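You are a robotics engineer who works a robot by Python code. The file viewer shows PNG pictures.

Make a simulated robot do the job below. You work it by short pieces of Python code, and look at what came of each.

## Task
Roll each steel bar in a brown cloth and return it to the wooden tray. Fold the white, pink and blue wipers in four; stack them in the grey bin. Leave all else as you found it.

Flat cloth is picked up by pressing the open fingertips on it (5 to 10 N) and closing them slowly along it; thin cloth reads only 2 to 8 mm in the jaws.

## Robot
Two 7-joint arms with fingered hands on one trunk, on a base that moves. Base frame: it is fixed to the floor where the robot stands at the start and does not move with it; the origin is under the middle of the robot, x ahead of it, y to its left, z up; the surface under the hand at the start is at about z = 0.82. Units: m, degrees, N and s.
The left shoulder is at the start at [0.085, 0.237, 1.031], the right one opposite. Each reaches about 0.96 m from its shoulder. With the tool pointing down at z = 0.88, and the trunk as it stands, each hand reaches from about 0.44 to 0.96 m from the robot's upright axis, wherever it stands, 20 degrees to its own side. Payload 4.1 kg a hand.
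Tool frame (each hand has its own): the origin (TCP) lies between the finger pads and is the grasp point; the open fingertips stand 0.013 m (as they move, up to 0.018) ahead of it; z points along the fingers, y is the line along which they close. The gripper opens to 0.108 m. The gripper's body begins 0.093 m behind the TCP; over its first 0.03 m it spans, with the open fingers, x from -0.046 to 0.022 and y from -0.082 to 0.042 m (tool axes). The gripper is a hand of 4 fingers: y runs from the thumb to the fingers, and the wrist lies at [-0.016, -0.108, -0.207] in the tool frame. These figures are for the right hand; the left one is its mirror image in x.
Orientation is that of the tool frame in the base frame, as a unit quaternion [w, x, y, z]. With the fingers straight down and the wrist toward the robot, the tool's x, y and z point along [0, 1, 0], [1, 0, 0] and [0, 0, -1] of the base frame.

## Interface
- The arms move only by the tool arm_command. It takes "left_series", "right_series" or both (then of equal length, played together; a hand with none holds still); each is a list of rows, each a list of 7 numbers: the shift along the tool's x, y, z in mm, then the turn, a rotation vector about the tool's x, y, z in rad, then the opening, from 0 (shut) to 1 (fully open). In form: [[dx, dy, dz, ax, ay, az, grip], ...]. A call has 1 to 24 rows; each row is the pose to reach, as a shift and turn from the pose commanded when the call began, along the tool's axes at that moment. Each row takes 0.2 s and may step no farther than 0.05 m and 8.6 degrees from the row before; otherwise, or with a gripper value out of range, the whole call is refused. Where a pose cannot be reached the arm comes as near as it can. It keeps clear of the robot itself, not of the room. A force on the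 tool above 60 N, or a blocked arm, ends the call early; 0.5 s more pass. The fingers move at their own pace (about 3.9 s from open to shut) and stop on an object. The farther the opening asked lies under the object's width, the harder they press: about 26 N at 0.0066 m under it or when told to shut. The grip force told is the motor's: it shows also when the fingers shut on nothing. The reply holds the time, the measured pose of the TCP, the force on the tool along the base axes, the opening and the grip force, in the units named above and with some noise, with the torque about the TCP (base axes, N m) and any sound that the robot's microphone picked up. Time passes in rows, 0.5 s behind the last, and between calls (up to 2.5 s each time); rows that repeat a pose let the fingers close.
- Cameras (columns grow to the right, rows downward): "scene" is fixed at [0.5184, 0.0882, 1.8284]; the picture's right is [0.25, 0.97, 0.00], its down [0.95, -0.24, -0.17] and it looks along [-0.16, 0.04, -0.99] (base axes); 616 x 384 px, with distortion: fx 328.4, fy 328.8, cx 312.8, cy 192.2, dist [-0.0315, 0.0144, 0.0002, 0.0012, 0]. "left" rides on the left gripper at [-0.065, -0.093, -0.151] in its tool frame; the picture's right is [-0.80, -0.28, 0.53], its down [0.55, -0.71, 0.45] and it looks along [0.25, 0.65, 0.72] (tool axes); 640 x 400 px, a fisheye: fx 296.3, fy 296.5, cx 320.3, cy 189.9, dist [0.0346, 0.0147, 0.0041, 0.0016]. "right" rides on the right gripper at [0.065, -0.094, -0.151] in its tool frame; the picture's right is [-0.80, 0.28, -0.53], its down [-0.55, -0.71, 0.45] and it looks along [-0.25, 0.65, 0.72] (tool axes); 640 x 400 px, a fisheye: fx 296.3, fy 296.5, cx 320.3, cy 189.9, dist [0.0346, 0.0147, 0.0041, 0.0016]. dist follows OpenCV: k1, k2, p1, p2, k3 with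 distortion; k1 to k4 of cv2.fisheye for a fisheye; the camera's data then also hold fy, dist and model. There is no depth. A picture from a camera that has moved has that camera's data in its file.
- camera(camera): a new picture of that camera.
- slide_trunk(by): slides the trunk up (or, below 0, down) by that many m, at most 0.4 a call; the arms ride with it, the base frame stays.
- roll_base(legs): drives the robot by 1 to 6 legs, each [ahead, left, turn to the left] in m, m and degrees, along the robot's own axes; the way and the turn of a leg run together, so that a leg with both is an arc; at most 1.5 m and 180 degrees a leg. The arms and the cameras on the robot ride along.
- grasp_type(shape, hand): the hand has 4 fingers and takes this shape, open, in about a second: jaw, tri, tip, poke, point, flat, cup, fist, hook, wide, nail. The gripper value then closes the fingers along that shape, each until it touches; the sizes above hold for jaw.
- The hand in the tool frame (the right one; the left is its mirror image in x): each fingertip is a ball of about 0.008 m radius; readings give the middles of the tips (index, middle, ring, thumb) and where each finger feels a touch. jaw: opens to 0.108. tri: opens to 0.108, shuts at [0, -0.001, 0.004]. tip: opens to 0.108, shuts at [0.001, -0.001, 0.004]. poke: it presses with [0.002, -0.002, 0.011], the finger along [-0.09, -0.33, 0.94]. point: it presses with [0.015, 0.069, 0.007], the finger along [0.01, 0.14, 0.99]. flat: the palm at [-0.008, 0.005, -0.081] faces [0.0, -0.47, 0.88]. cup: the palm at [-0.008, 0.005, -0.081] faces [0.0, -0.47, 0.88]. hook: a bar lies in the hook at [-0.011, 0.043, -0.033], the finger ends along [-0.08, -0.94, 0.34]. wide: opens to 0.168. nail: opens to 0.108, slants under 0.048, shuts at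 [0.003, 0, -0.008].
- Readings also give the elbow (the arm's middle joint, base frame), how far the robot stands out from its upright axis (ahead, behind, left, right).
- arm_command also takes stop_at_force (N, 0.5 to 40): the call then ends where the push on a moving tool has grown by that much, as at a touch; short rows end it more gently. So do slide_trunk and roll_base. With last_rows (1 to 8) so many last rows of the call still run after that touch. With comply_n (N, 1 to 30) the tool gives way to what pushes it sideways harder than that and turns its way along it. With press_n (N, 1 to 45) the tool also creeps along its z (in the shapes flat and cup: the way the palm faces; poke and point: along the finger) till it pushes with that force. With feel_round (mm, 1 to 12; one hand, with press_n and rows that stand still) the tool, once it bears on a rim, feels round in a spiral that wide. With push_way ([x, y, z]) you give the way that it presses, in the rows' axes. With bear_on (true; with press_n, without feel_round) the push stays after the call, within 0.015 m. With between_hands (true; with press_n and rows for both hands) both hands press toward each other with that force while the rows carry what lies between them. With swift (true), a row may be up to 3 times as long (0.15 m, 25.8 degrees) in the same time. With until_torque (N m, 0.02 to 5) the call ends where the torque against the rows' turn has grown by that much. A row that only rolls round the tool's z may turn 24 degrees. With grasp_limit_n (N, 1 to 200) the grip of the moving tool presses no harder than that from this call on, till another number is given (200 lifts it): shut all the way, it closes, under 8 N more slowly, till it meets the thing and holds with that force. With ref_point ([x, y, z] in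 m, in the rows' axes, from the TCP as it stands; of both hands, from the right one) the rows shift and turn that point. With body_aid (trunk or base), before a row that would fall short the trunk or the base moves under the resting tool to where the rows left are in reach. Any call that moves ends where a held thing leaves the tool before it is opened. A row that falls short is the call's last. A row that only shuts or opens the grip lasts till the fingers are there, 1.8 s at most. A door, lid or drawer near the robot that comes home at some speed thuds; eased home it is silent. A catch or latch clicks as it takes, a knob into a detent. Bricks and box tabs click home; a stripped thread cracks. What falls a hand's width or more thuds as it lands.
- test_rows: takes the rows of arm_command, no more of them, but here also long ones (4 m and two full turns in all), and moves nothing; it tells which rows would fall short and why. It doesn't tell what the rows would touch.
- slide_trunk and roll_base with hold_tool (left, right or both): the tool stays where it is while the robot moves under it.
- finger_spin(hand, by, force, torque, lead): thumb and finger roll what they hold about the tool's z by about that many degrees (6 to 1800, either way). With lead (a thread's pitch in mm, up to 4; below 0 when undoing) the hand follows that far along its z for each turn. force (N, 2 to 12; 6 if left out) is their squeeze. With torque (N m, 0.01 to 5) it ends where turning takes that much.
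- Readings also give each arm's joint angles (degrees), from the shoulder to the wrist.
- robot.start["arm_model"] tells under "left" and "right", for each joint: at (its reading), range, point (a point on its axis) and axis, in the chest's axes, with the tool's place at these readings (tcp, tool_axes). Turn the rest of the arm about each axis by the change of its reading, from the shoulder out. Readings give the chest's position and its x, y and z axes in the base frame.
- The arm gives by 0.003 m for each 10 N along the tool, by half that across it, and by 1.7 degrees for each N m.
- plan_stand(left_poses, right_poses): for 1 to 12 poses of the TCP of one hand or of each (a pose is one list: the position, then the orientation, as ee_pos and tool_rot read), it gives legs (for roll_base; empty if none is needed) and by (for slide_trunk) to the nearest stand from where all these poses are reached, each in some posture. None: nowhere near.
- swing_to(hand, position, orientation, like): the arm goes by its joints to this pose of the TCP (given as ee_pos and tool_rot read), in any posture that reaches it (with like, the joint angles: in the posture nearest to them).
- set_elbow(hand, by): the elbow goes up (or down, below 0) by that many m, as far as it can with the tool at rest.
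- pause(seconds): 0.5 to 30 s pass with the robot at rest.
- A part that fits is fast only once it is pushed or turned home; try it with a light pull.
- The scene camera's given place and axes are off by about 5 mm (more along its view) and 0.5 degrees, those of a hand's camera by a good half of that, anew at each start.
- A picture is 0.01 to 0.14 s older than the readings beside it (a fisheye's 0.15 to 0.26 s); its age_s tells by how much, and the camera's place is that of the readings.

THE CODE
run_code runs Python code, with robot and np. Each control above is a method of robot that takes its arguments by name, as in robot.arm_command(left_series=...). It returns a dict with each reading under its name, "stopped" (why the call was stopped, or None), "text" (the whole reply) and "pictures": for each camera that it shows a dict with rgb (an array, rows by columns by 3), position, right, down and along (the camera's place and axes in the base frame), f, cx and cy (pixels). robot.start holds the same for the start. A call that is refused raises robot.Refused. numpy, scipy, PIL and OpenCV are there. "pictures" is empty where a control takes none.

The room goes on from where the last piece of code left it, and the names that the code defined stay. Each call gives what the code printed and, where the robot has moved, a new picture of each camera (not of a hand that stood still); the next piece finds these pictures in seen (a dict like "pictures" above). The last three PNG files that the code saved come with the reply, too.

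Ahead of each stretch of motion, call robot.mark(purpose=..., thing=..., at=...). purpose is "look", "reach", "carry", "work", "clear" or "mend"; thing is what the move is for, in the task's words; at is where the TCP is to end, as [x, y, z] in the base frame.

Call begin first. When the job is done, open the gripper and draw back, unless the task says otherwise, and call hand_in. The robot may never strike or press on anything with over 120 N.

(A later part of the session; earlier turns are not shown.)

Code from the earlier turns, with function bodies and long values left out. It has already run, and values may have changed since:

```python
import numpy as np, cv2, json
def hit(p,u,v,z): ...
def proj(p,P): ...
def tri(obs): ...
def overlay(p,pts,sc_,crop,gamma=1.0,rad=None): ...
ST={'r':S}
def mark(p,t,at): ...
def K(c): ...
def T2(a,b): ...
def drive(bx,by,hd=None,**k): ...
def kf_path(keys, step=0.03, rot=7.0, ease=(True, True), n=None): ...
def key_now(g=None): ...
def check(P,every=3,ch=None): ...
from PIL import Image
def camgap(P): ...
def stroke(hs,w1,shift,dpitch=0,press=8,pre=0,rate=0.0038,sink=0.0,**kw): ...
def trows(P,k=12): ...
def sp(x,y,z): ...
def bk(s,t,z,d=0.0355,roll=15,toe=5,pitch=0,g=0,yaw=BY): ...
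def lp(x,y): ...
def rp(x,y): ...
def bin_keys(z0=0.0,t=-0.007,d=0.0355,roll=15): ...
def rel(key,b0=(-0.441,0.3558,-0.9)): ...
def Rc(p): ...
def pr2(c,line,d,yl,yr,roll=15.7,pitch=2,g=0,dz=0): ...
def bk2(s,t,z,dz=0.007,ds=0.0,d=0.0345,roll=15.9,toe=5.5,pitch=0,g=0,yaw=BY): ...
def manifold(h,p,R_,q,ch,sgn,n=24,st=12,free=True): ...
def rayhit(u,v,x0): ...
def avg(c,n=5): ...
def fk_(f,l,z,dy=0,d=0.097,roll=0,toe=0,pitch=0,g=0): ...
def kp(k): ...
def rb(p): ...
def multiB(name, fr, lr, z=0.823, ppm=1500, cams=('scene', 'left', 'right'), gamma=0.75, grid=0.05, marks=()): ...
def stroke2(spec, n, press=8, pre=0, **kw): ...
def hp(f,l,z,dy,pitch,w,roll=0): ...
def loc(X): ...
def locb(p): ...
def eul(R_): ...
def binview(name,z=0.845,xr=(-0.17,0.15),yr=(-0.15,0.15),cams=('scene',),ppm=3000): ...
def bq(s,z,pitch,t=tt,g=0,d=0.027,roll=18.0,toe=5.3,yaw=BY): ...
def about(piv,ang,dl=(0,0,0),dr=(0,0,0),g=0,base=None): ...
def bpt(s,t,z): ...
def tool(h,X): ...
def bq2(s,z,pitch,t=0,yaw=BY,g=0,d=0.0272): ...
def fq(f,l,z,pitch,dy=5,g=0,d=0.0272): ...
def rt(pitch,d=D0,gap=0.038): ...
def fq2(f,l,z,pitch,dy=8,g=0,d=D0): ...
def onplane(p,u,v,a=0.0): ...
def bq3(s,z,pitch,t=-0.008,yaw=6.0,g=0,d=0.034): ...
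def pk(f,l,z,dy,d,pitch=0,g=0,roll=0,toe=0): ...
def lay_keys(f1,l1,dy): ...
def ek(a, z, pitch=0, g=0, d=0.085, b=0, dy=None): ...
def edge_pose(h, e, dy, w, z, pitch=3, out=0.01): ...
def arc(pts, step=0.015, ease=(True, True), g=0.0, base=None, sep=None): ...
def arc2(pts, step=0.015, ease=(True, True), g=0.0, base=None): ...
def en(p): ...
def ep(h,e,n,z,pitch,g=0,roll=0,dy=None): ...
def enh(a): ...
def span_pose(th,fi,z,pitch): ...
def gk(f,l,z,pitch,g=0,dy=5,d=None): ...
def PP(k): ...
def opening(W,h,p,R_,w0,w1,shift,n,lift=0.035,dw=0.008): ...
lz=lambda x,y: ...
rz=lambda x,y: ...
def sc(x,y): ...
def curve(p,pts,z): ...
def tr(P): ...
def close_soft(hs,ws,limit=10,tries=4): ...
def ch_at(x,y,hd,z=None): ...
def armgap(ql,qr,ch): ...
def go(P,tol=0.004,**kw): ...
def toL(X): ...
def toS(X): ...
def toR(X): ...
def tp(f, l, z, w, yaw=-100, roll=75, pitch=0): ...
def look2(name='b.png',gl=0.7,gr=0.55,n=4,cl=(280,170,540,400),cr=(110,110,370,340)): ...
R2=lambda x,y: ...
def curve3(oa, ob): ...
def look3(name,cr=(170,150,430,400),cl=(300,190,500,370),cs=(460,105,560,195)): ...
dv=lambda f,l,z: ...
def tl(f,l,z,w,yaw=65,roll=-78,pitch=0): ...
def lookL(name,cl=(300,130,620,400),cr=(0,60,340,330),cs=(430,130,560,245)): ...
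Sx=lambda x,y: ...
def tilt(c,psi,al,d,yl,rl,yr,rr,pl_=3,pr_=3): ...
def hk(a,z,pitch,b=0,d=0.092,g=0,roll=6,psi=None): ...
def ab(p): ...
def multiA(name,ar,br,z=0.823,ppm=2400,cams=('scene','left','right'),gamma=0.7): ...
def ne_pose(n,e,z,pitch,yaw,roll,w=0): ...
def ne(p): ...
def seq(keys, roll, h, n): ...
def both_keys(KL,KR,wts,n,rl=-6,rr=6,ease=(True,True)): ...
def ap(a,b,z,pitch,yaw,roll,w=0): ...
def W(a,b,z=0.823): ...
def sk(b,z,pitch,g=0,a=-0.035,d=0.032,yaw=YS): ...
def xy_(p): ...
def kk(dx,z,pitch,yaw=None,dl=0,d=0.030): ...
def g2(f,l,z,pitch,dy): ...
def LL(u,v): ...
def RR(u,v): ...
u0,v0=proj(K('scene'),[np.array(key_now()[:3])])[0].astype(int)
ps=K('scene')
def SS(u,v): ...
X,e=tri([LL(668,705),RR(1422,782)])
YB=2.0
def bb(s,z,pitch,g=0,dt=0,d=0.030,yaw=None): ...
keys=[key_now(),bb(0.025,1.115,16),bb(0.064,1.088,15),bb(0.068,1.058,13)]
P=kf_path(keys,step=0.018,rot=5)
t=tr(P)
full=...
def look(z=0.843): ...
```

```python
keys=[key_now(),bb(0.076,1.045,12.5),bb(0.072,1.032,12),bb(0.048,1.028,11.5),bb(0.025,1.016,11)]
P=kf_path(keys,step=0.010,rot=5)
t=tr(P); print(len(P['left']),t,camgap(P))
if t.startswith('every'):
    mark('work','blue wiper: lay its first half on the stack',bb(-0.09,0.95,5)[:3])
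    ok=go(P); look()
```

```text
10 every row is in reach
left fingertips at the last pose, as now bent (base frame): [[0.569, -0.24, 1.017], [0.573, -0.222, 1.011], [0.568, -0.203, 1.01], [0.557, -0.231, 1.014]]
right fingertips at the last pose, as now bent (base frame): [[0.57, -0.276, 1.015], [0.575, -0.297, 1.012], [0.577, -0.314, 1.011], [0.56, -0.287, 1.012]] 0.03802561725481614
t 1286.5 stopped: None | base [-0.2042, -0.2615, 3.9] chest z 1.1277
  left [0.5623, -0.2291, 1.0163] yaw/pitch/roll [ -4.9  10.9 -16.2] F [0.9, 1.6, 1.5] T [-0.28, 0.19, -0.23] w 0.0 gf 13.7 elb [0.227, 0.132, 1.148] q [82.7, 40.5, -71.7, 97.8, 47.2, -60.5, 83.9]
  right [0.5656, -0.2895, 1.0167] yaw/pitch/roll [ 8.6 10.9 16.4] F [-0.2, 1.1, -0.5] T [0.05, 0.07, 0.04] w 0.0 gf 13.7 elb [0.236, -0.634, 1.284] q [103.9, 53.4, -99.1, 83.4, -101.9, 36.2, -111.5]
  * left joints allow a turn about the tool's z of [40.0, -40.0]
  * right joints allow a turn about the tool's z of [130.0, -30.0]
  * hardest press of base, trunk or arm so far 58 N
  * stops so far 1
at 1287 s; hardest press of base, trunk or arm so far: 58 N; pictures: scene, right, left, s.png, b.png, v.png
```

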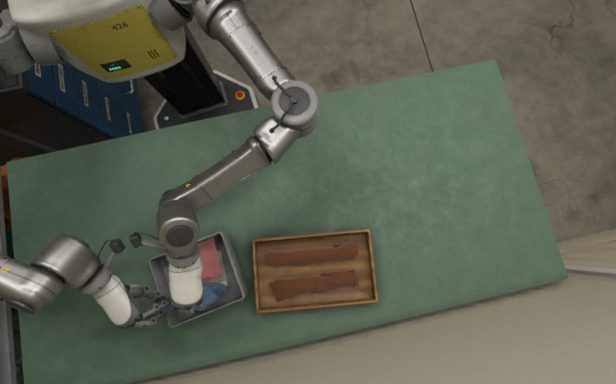

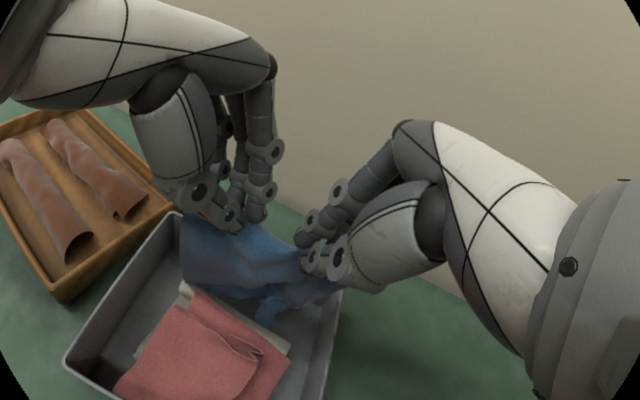

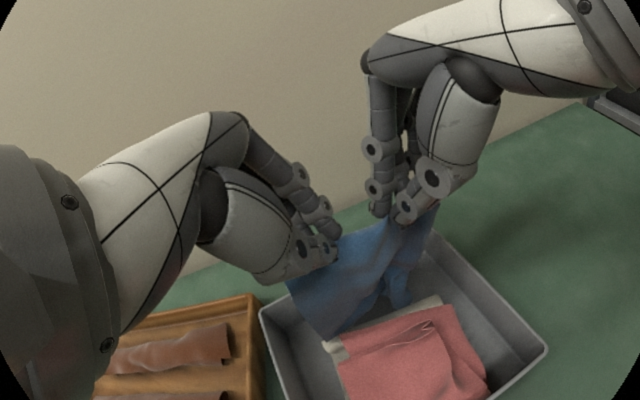

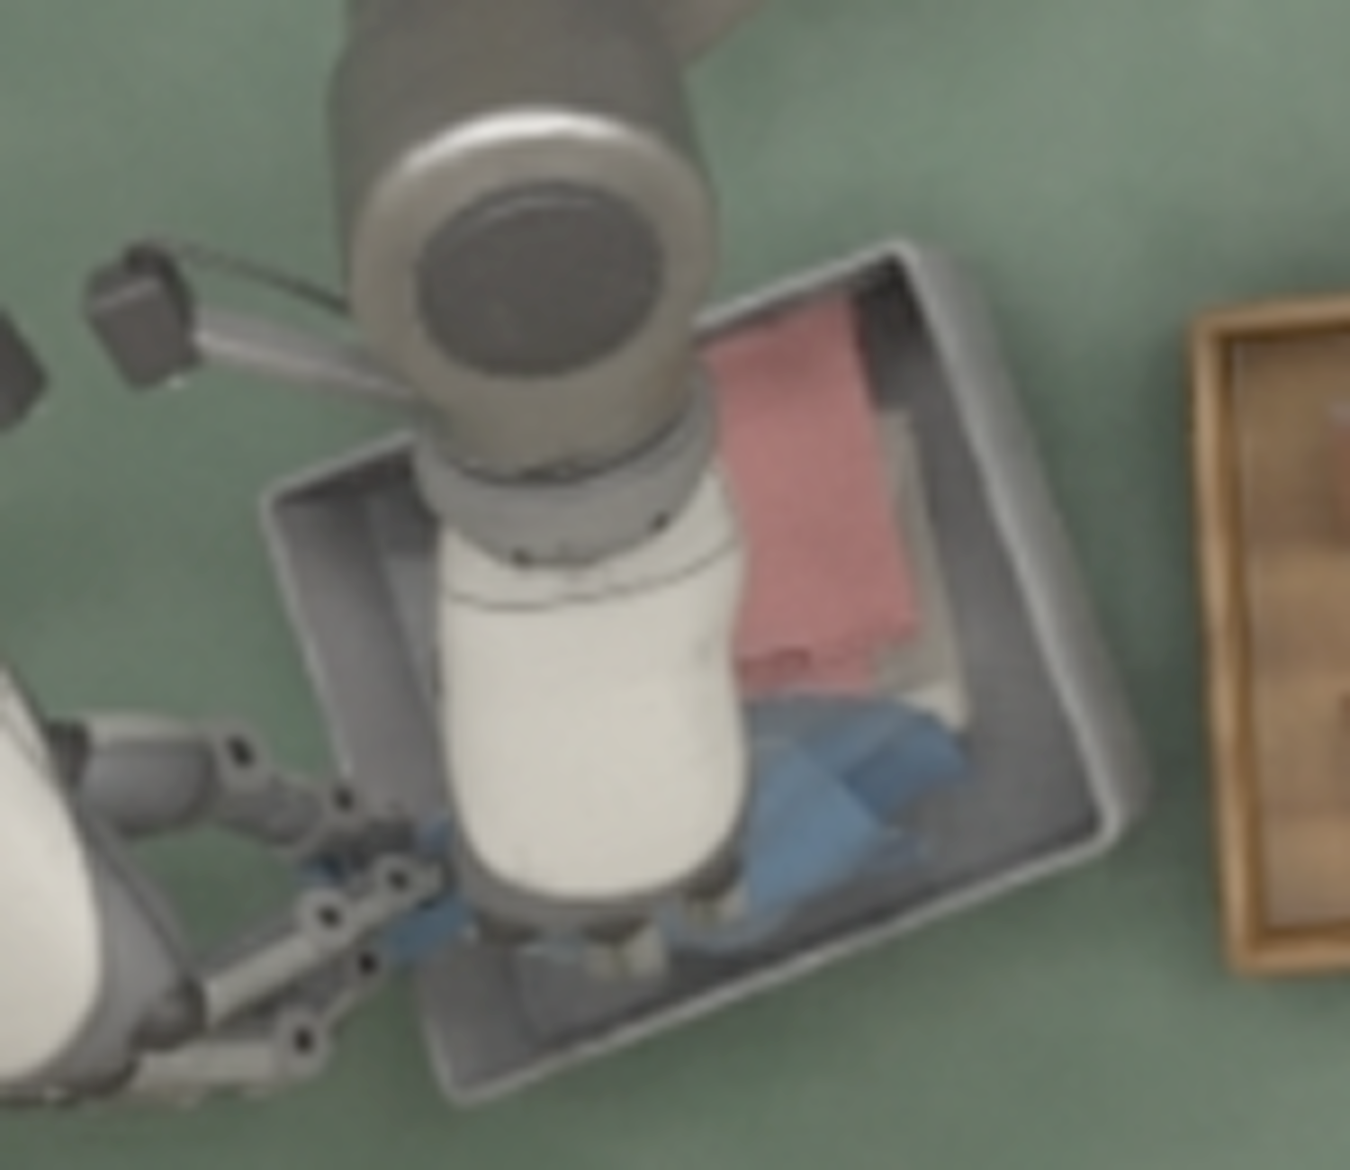

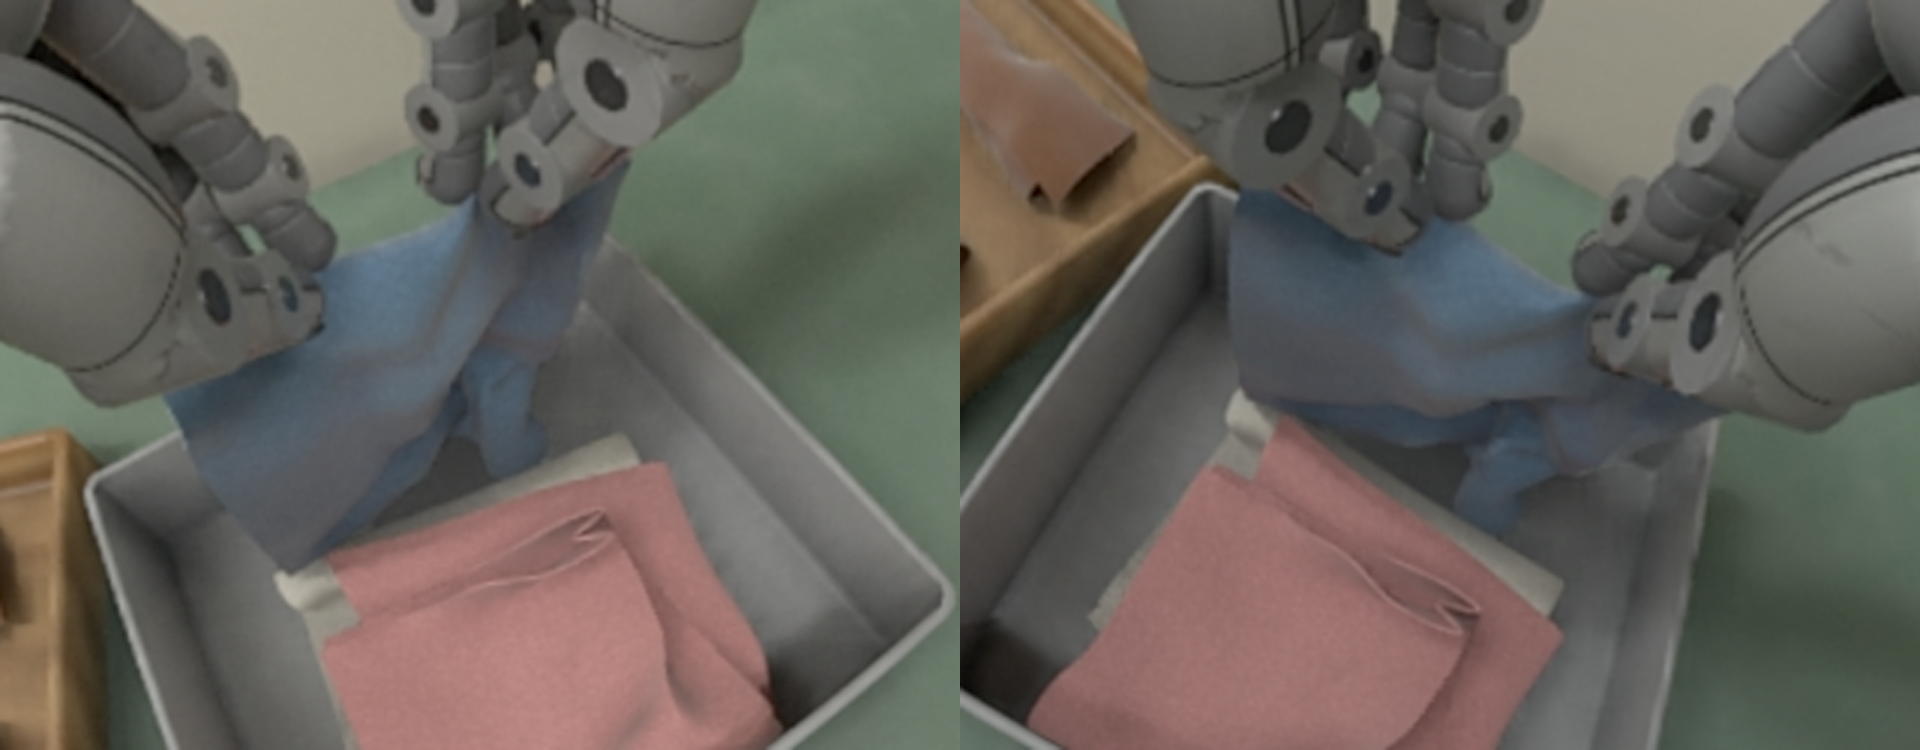

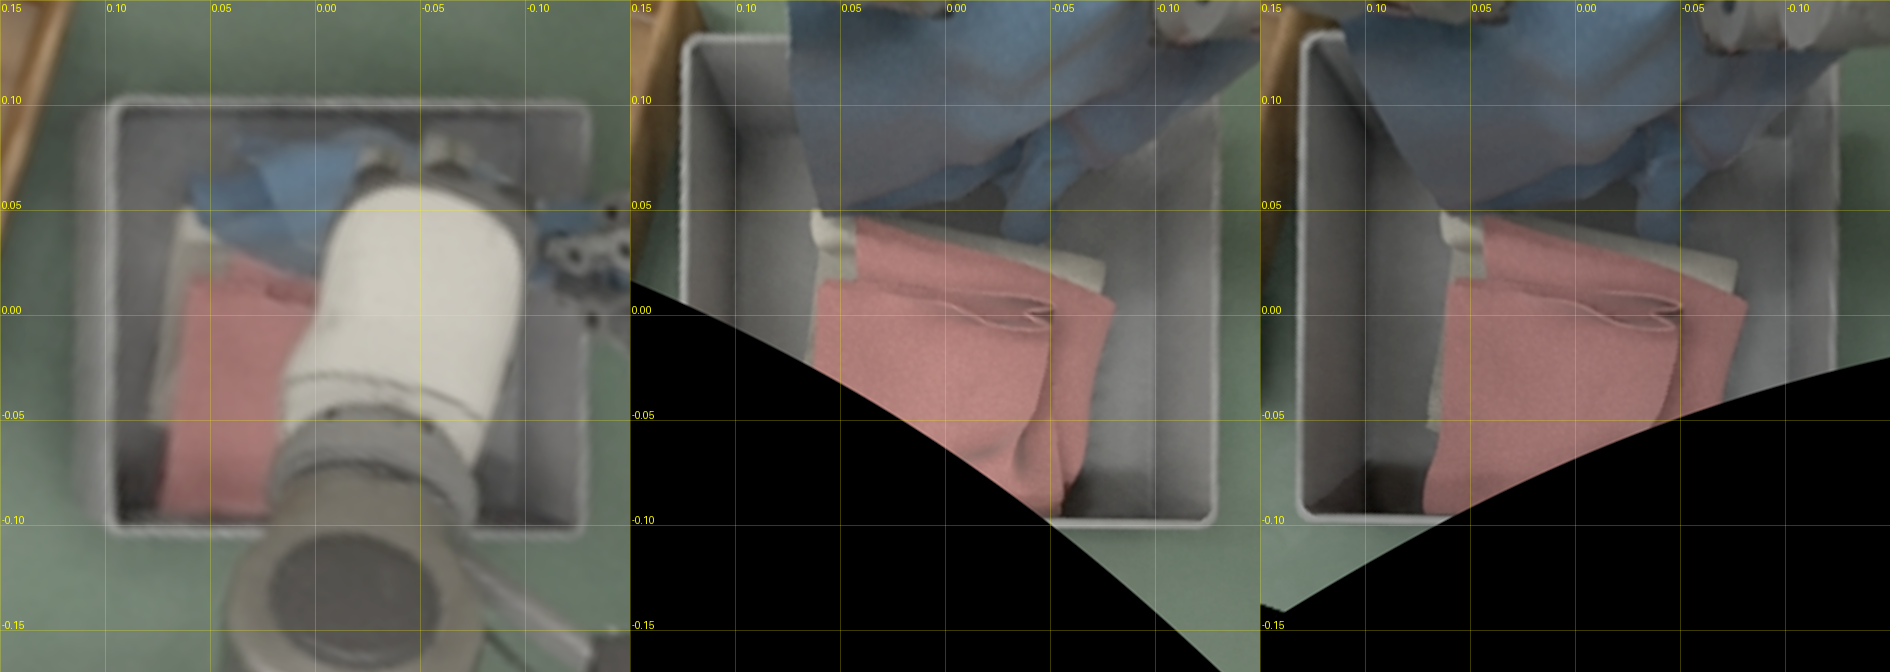

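```python
keys=[key_now(),bb(-0.005,1.018,10.5),bb(-0.04,1.014,10)]
P=kf_path(keys,step=0.012,rot=5)
t=tr(P); print(len(P['left']),t,camgap(P))
if t.startswith('every'):
    ok=go(P); look()
```

```text
8 every row is in reach
left fingertips at the last pose, as now bent (base frame): [[0.504, -0.242, 1.014], [0.507, -0.224, 1.008], [0.503, -0.205, 1.008], [0.492, -0.233, 1.012]]
right fingertips at the last pose, as now bent (base frame): [[0.505, -0.278, 1.013], [0.51, -0.299, 1.01], [0.512, -0.316, 1.009], [0.494, -0.29, 1.01]] 0.03807602458467743
t 1288.9 stopped: None | base [-0.2042, -0.2615, 3.9] chest z 1.1283
  left [0.4967, -0.231, 1.014] yaw/pitch/roll [ -5.1  10.1 -16.1] F [0.2, 1.8, 0.3] T [-0.28, -0.02, -0.18] w 0.0 gf 14.4 elb [0.215, 0.157, 1.144] q [80.5, 44.2, -70.5, 111.3, 44.5, -67.3, 90.3]
  right [0.5001, -0.2911, 1.0148] yaw/pitch/roll [ 8.8 10.2 16.4] F [1.1, 0.1, -0.9] T [-0.06, 0.28, 0.1] w 0.0 gf 13.8 elb [0.216, -0.656, 1.303] q [106.9, 57.9, -99.7, 97.6, -109.9, 40.1, -98.6]
  * left joints allow a turn about the tool's z of [50.0, -40.0]
  * right joints allow a turn about the tool's z of [350.0, -20.0]
  * hardest press of base, trunk or arm so far 58 N
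  * stops so far 1
at 1289 s; hardest press of base, trunk or arm so far: 58 N; pictures: scene, right, left, s.png, b.png, v.png
```

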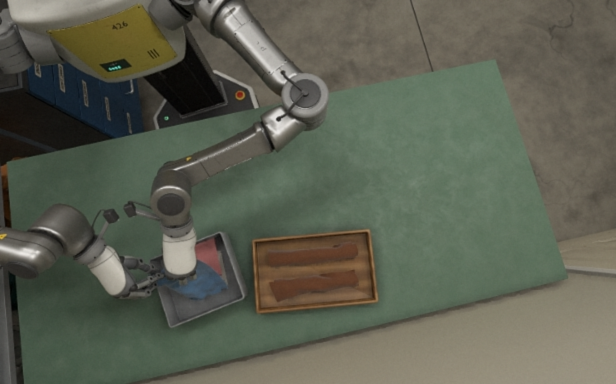

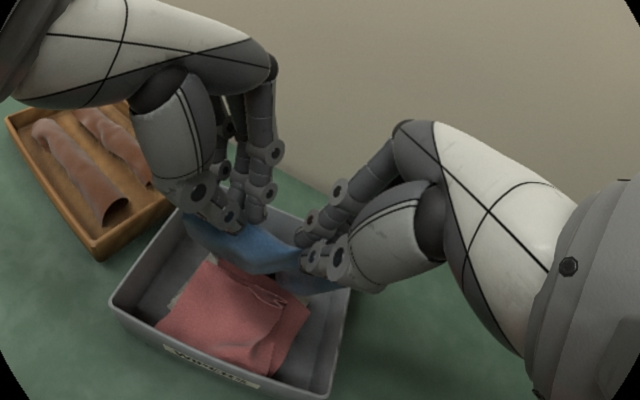

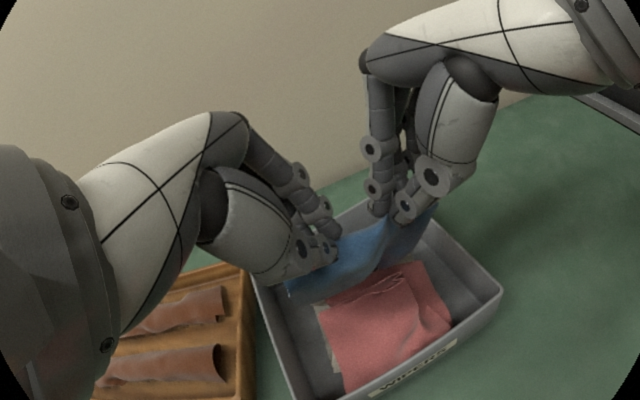

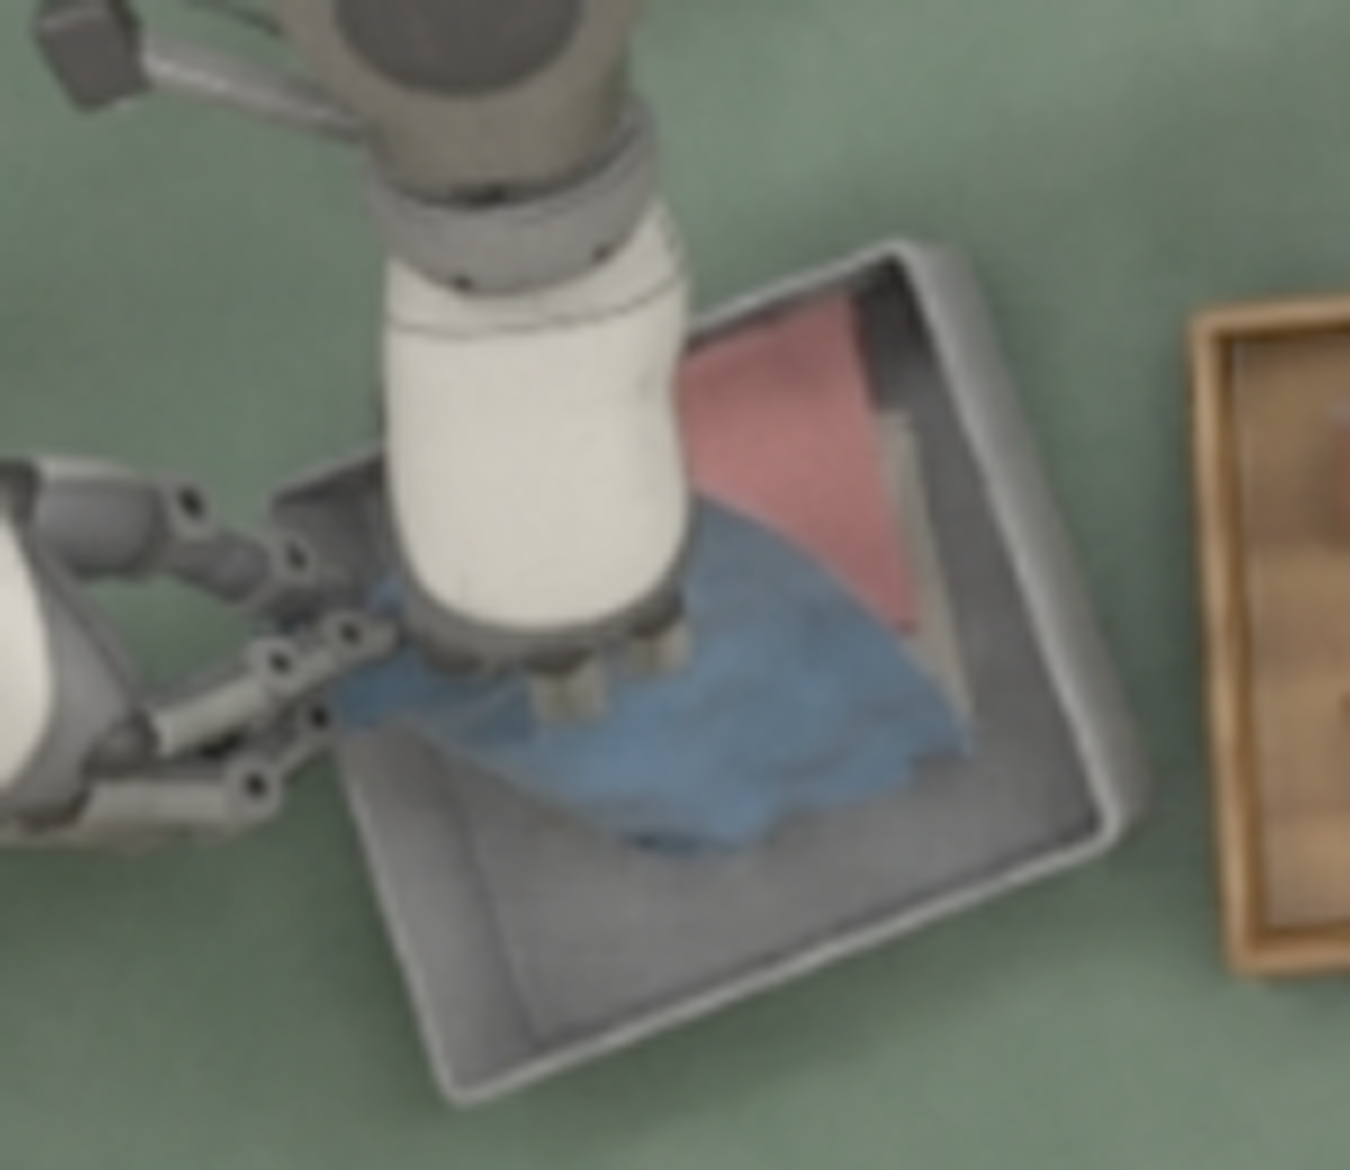

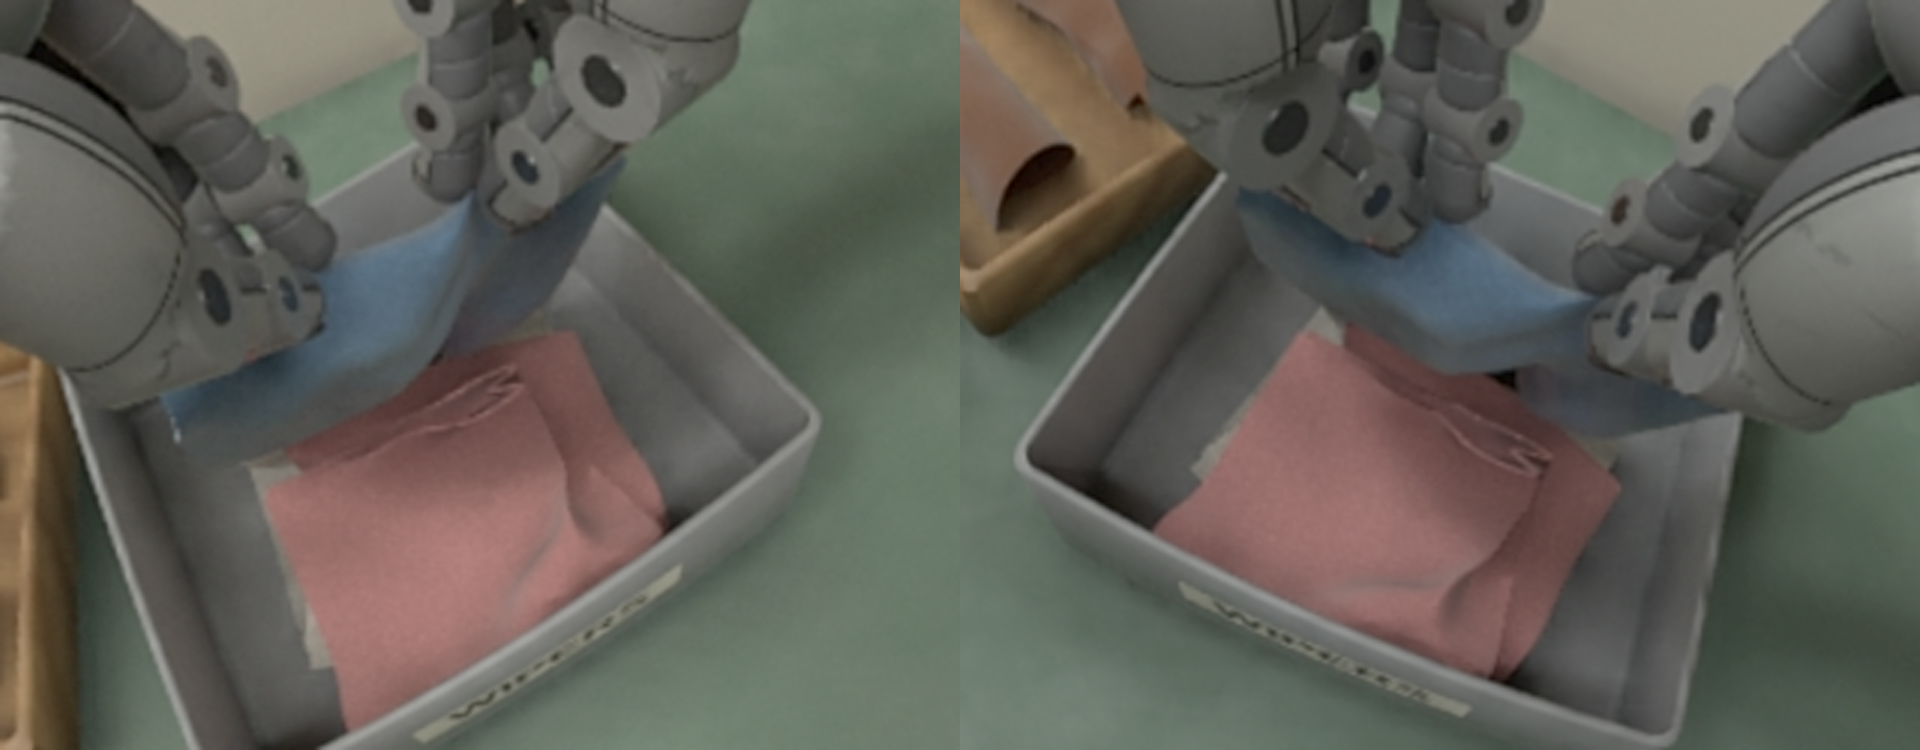

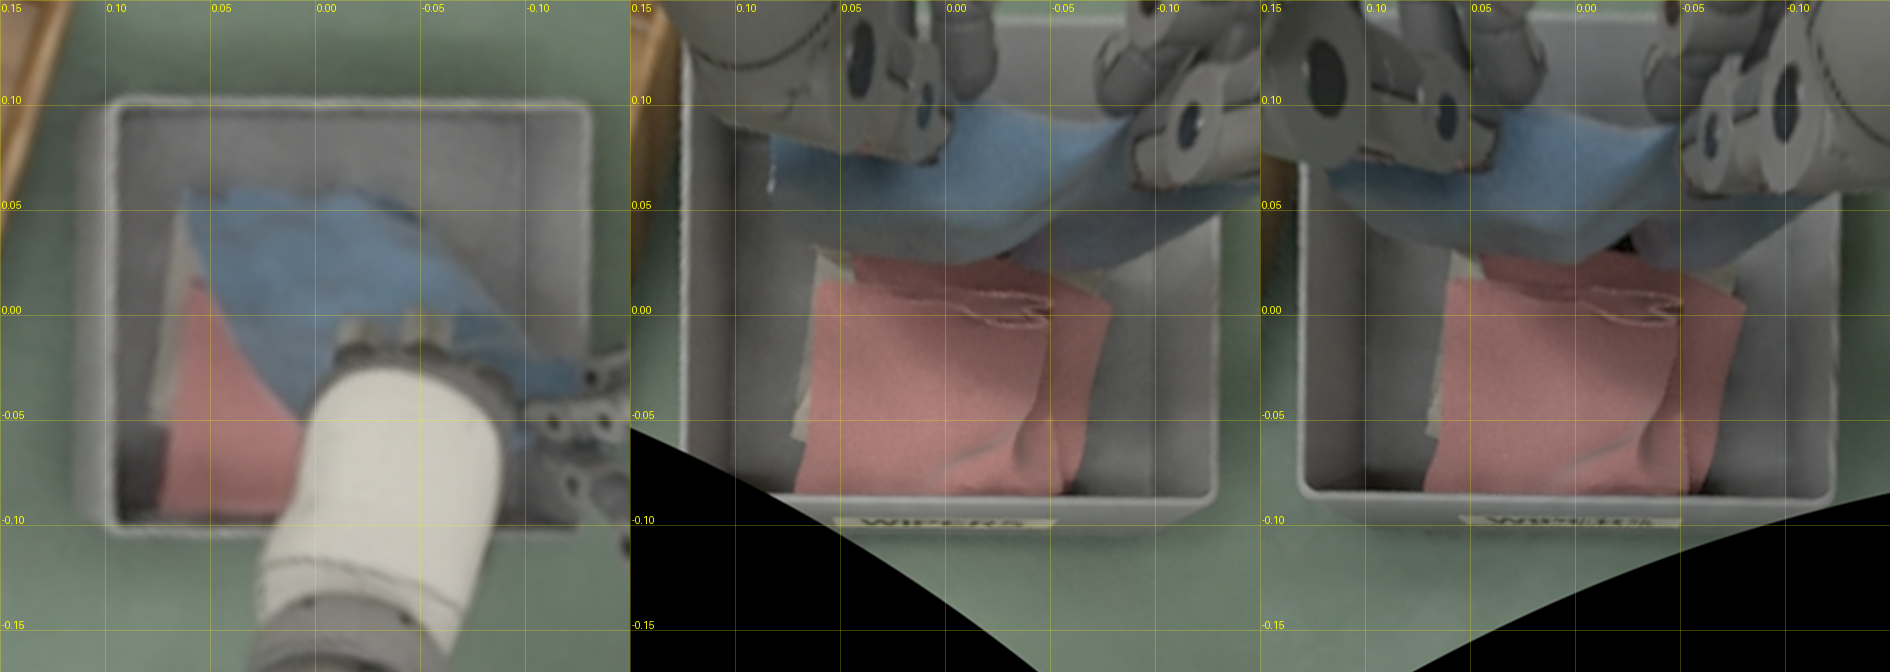

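```python
keys=[key_now(),bb(-0.064,0.991,9),bb(-0.085,0.962,7)]
P=kf_path(keys,step=0.011,rot=5)
t=tr(P); print(len(P['left']),t,camgap(P))
if t.startswith('every'):
    ok=go(P); look()
```

```text
8 every row is in reach
left fingertips at the last pose, as now bent (base frame): [[0.458, -0.244, 0.962], [0.462, -0.226, 0.956], [0.458, -0.207, 0.956], [0.447, -0.235, 0.96]]
right fingertips at the last pose, as now bent (base frame): [[0.46, -0.28, 0.96], [0.464, -0.301, 0.958], [0.467, -0.318, 0.957], [0.449, -0.291, 0.958]] 0.03819042556169712
t 1291.0 stopped: None | base [-0.2042, -0.2615, 3.9] chest z 1.1277
  left [0.4511, -0.2331, 0.9627] yaw/pitch/roll [ -4.7   7.2 -16. ] F [1.4, 2.4, 1.9] T [-0.36, 0.22, -0.33] w 0.0 gf 14.0 elb [0.208, 0.168, 1.117] q [76.2, 44.8, -73.1, 118.3, 40.4, -69.6, 95.3]
  right [0.4546, -0.2926, 0.963] yaw/pitch/roll [ 8.9  7.1 16.4] F [0.4, 1.5, -1.3] T [-0.03, -0.03, 0.01] w 0.0 gf 13.4 elb [0.219, -0.661, 1.289] q [104.4, 58.2, -100.7, 105.8, -117.3, 41.5, -89.5]
  * left joints allow a turn about the tool's z of [50.0, -50.0]
  * right joints allow a turn about the tool's z of [360.0, -20.0]
  * hardest press of base, trunk or arm so far 58 N
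  * stops so far 1
at 1291 s; hardest press of base, trunk or arm so far: 58 N; pictures: scene, right, left, s.png, b.png, v.png
```

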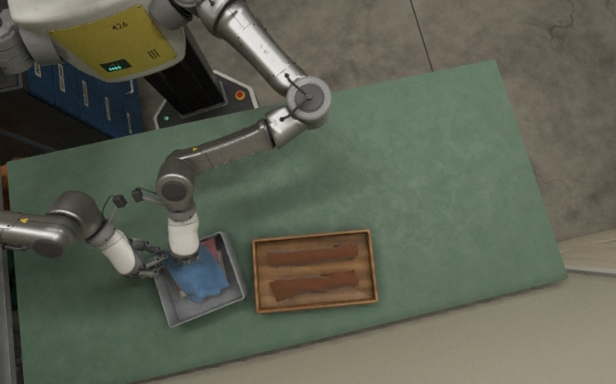

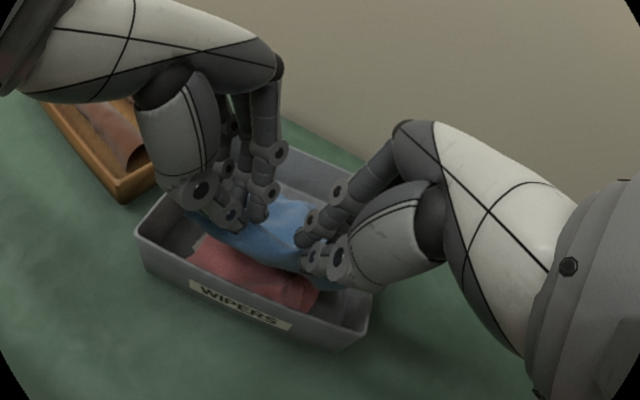

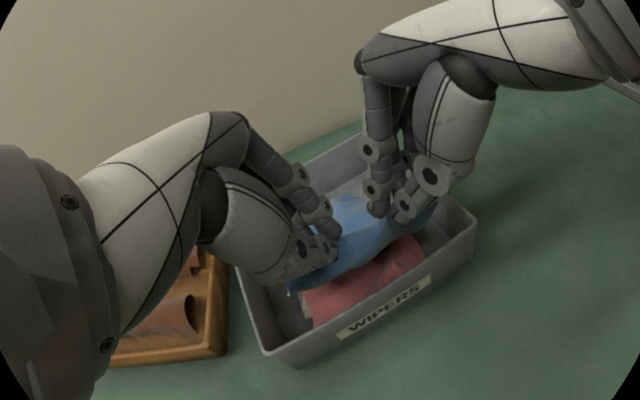

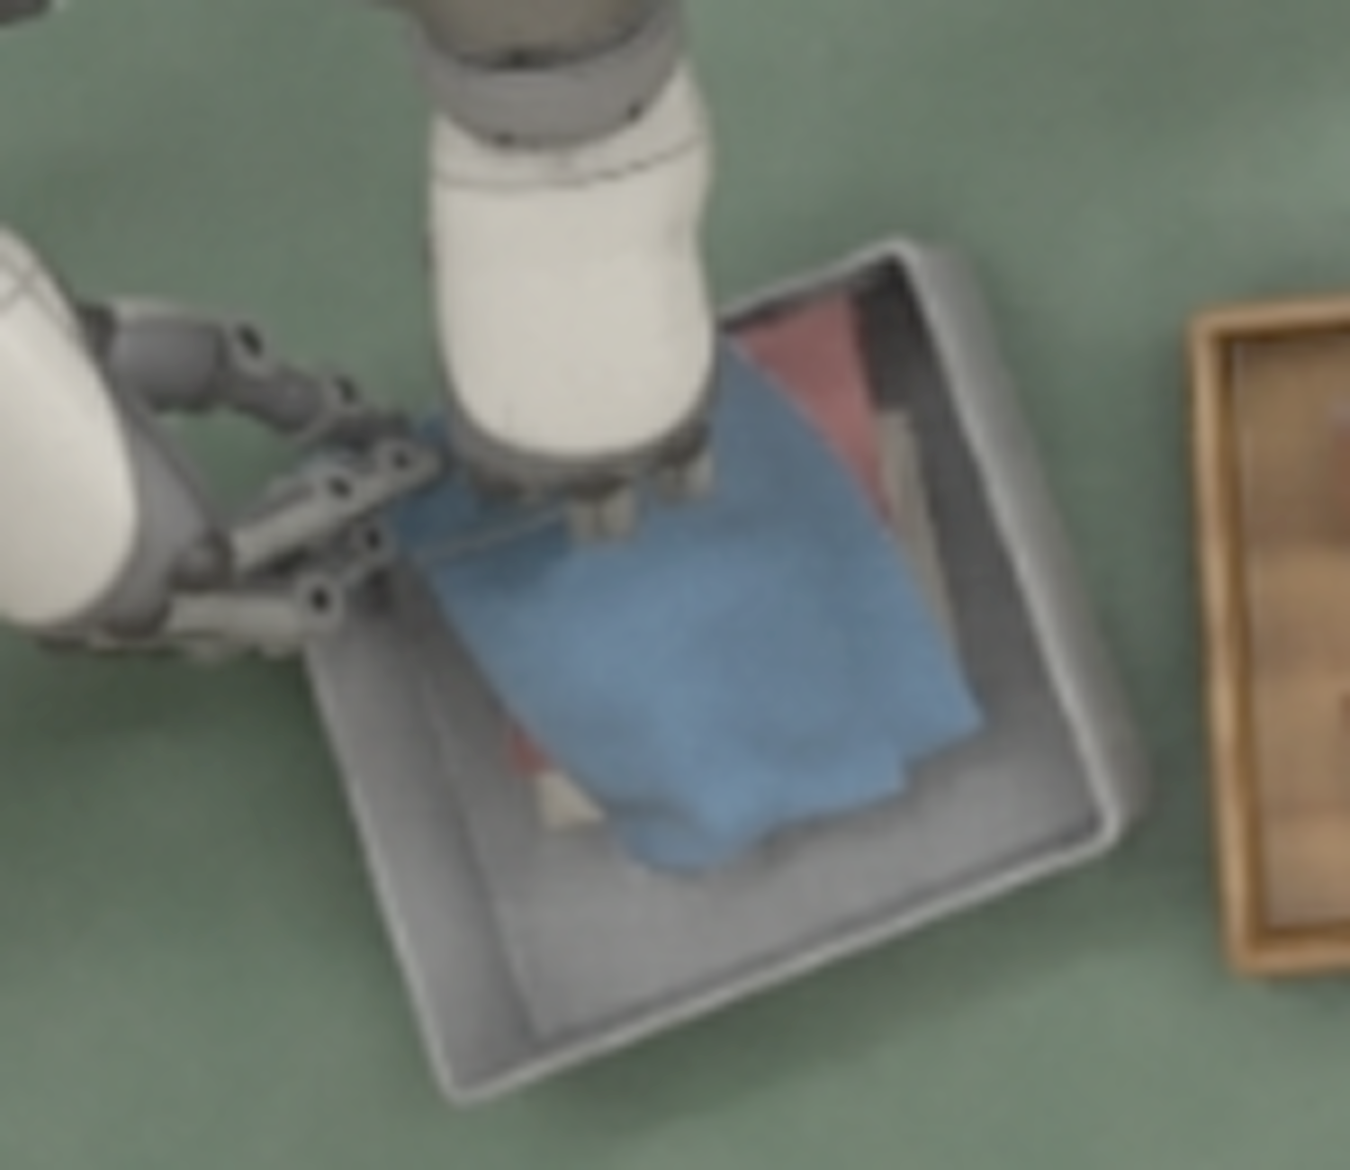

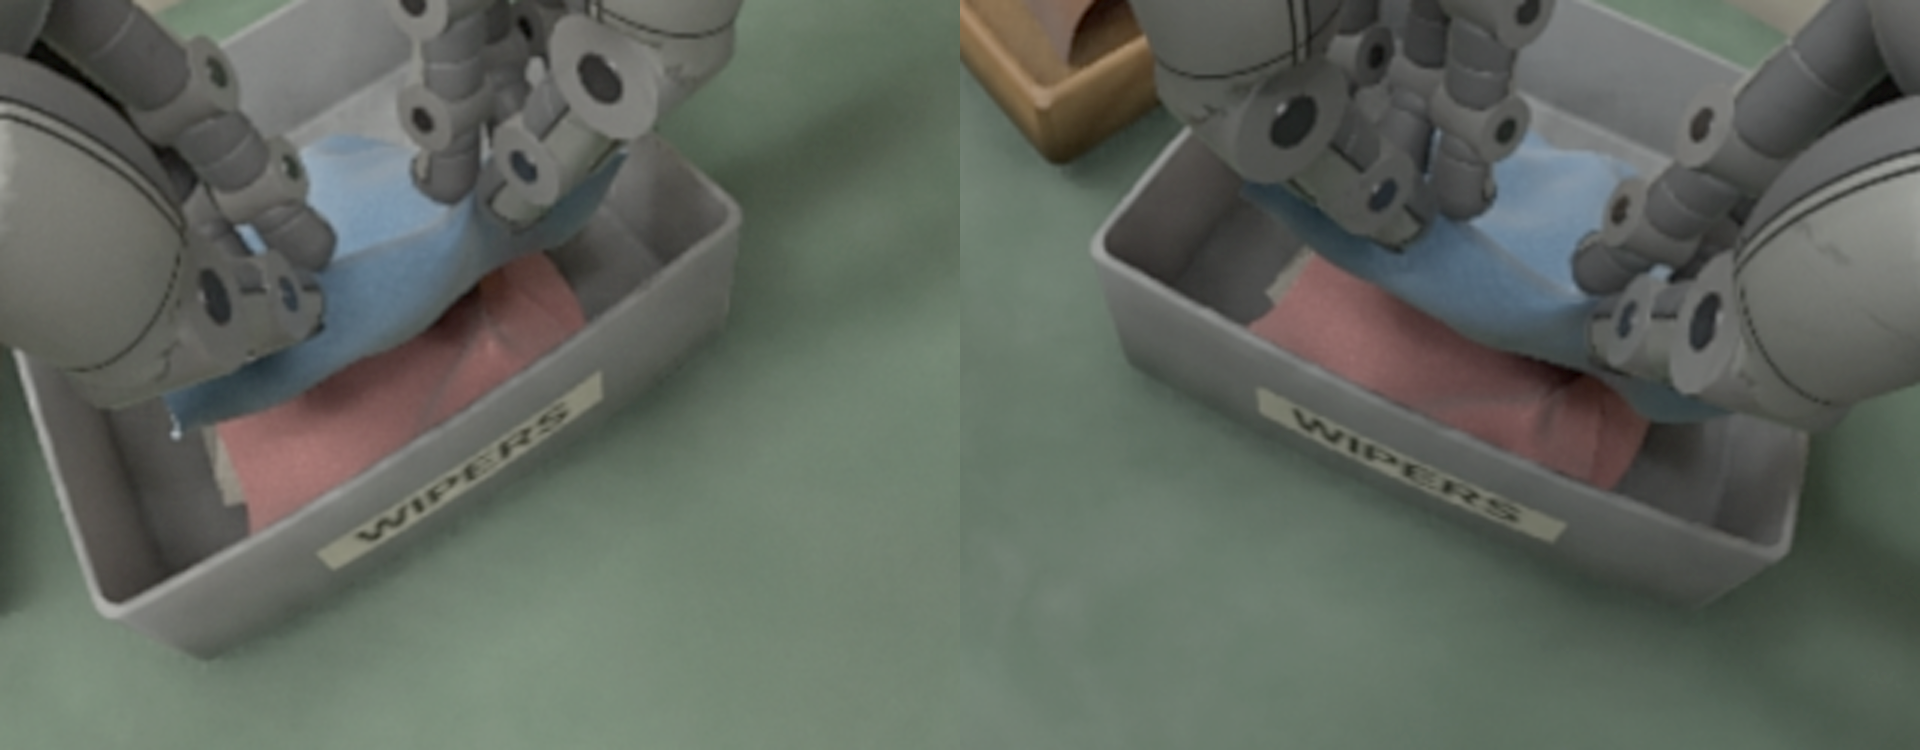

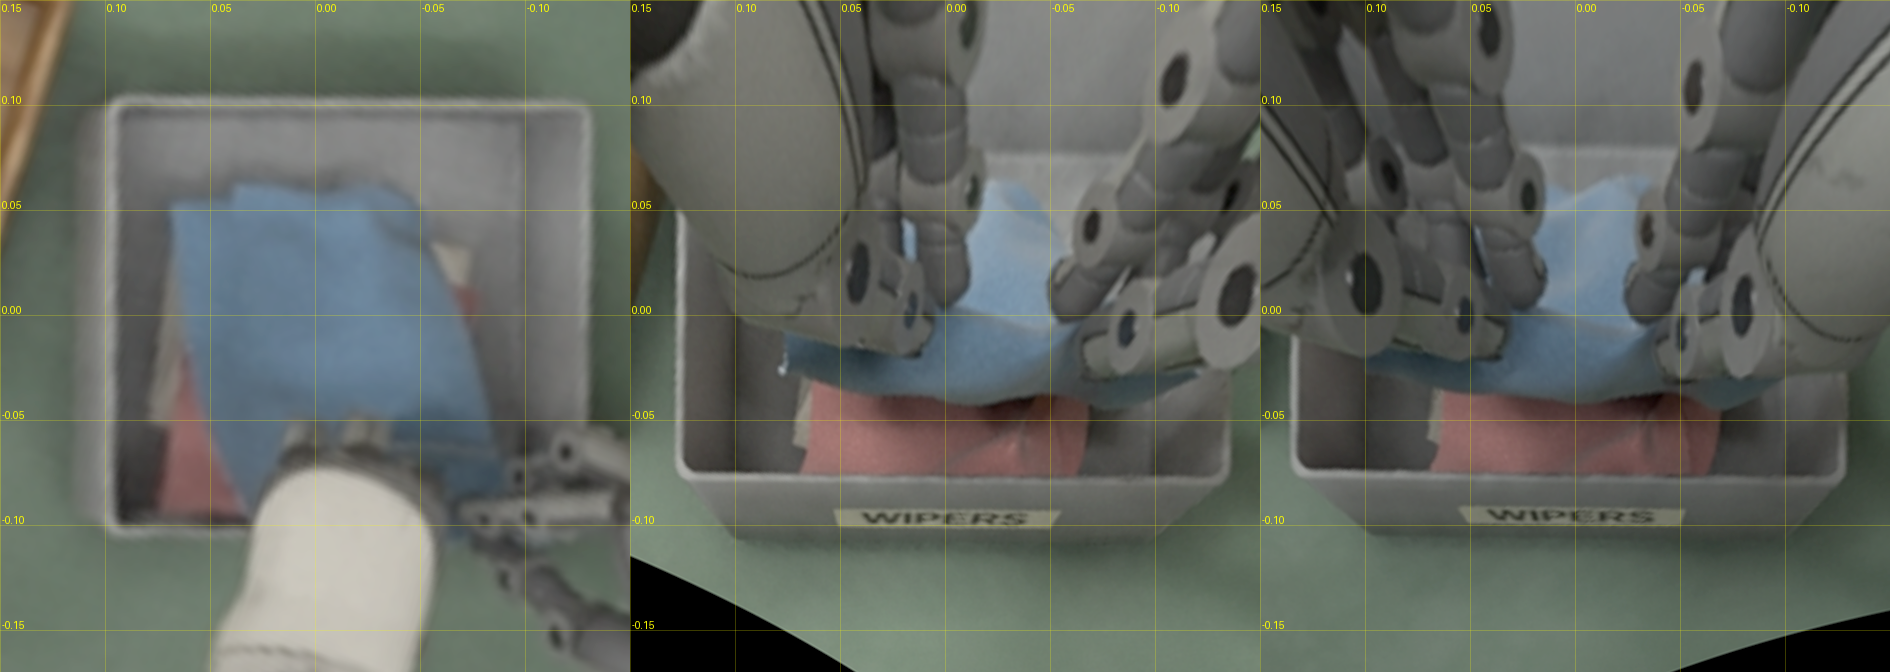

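```python
keys=[key_now(),bb(-0.097,0.940,6),bb(-0.092,0.923,5),bb(-0.070,0.917,5),bb(-0.048,0.917,6)]
P=kf_path(keys,step=0.010,rot=5)
t=tr(P); print(len(P['left']),t,camgap(P)); check(P)
if t.startswith('every'):
    mark('work','blue wiper: second fold',bb(0.012,0.865,8)[:3])
    ok=go(P); look()
```

```text
11 every row is in reach
left fingertips at the last pose, as now bent (base frame): [[0.495, -0.243, 0.917], [0.499, -0.225, 0.911], [0.495, -0.206, 0.911], [0.484, -0.234, 0.915]]
right fingertips at the last pose, as now bent (base frame): [[0.497, -0.279, 0.915], [0.502, -0.299, 0.913], [0.504, -0.317, 0.912], [0.486, -0.29, 0.913]] 0.038015445279714816
left err 0.0000 margin [(25, 3), (26, 3), (31, 3), (34, 3)] clear 0.137 [ 72.  41. -73. 109.  39. -64.  90.]
right err 0.0000 margin [(31, 7), (32, 7), (30, 7), (30, 7)] clear 0.143 [  93.   55.  -93.   97. -118.   42.  -98.]
t 1293.7 stopped: None | base [-0.2042, -0.2615, 3.9] chest z 1.1287
  left [0.4882, -0.2312, 0.9173] yaw/pitch/roll [ -4.8   5.9 -16.1] F [1.4, 4.0, 1.9] T [-0.54, 0.27, -0.5] w 0.0 gf 14.6 elb [0.211, 0.156, 1.092] q [73.4, 41.7, -74.8, 109.1, 39.1, -63.1, 91.0]
  right [0.4921, -0.2911, 0.9175] yaw/pitch/roll [ 8.5  5.8 16.1] F [-1.3, 1.2, -1.9] T [0.27, -0.3, -0.11] w 0.0 gf 14.1 elb [0.241, -0.643, 1.258] q [99.4, 53.7, -101.7, 96.8, -117.1, 37.3, -93.6]
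  * left joints allow a turn about the tool's z of [50.0, -40.0]
  * right joints allow a turn about the tool's z of [350.0, -20.0]
  * hardest press of base, trunk or arm so far 58 N
  * stops so far 1
at 1294 s; hardest press of base, trunk or arm so far: 58 N; pictures: scene, right, left, s.png, b.png, v.png
```

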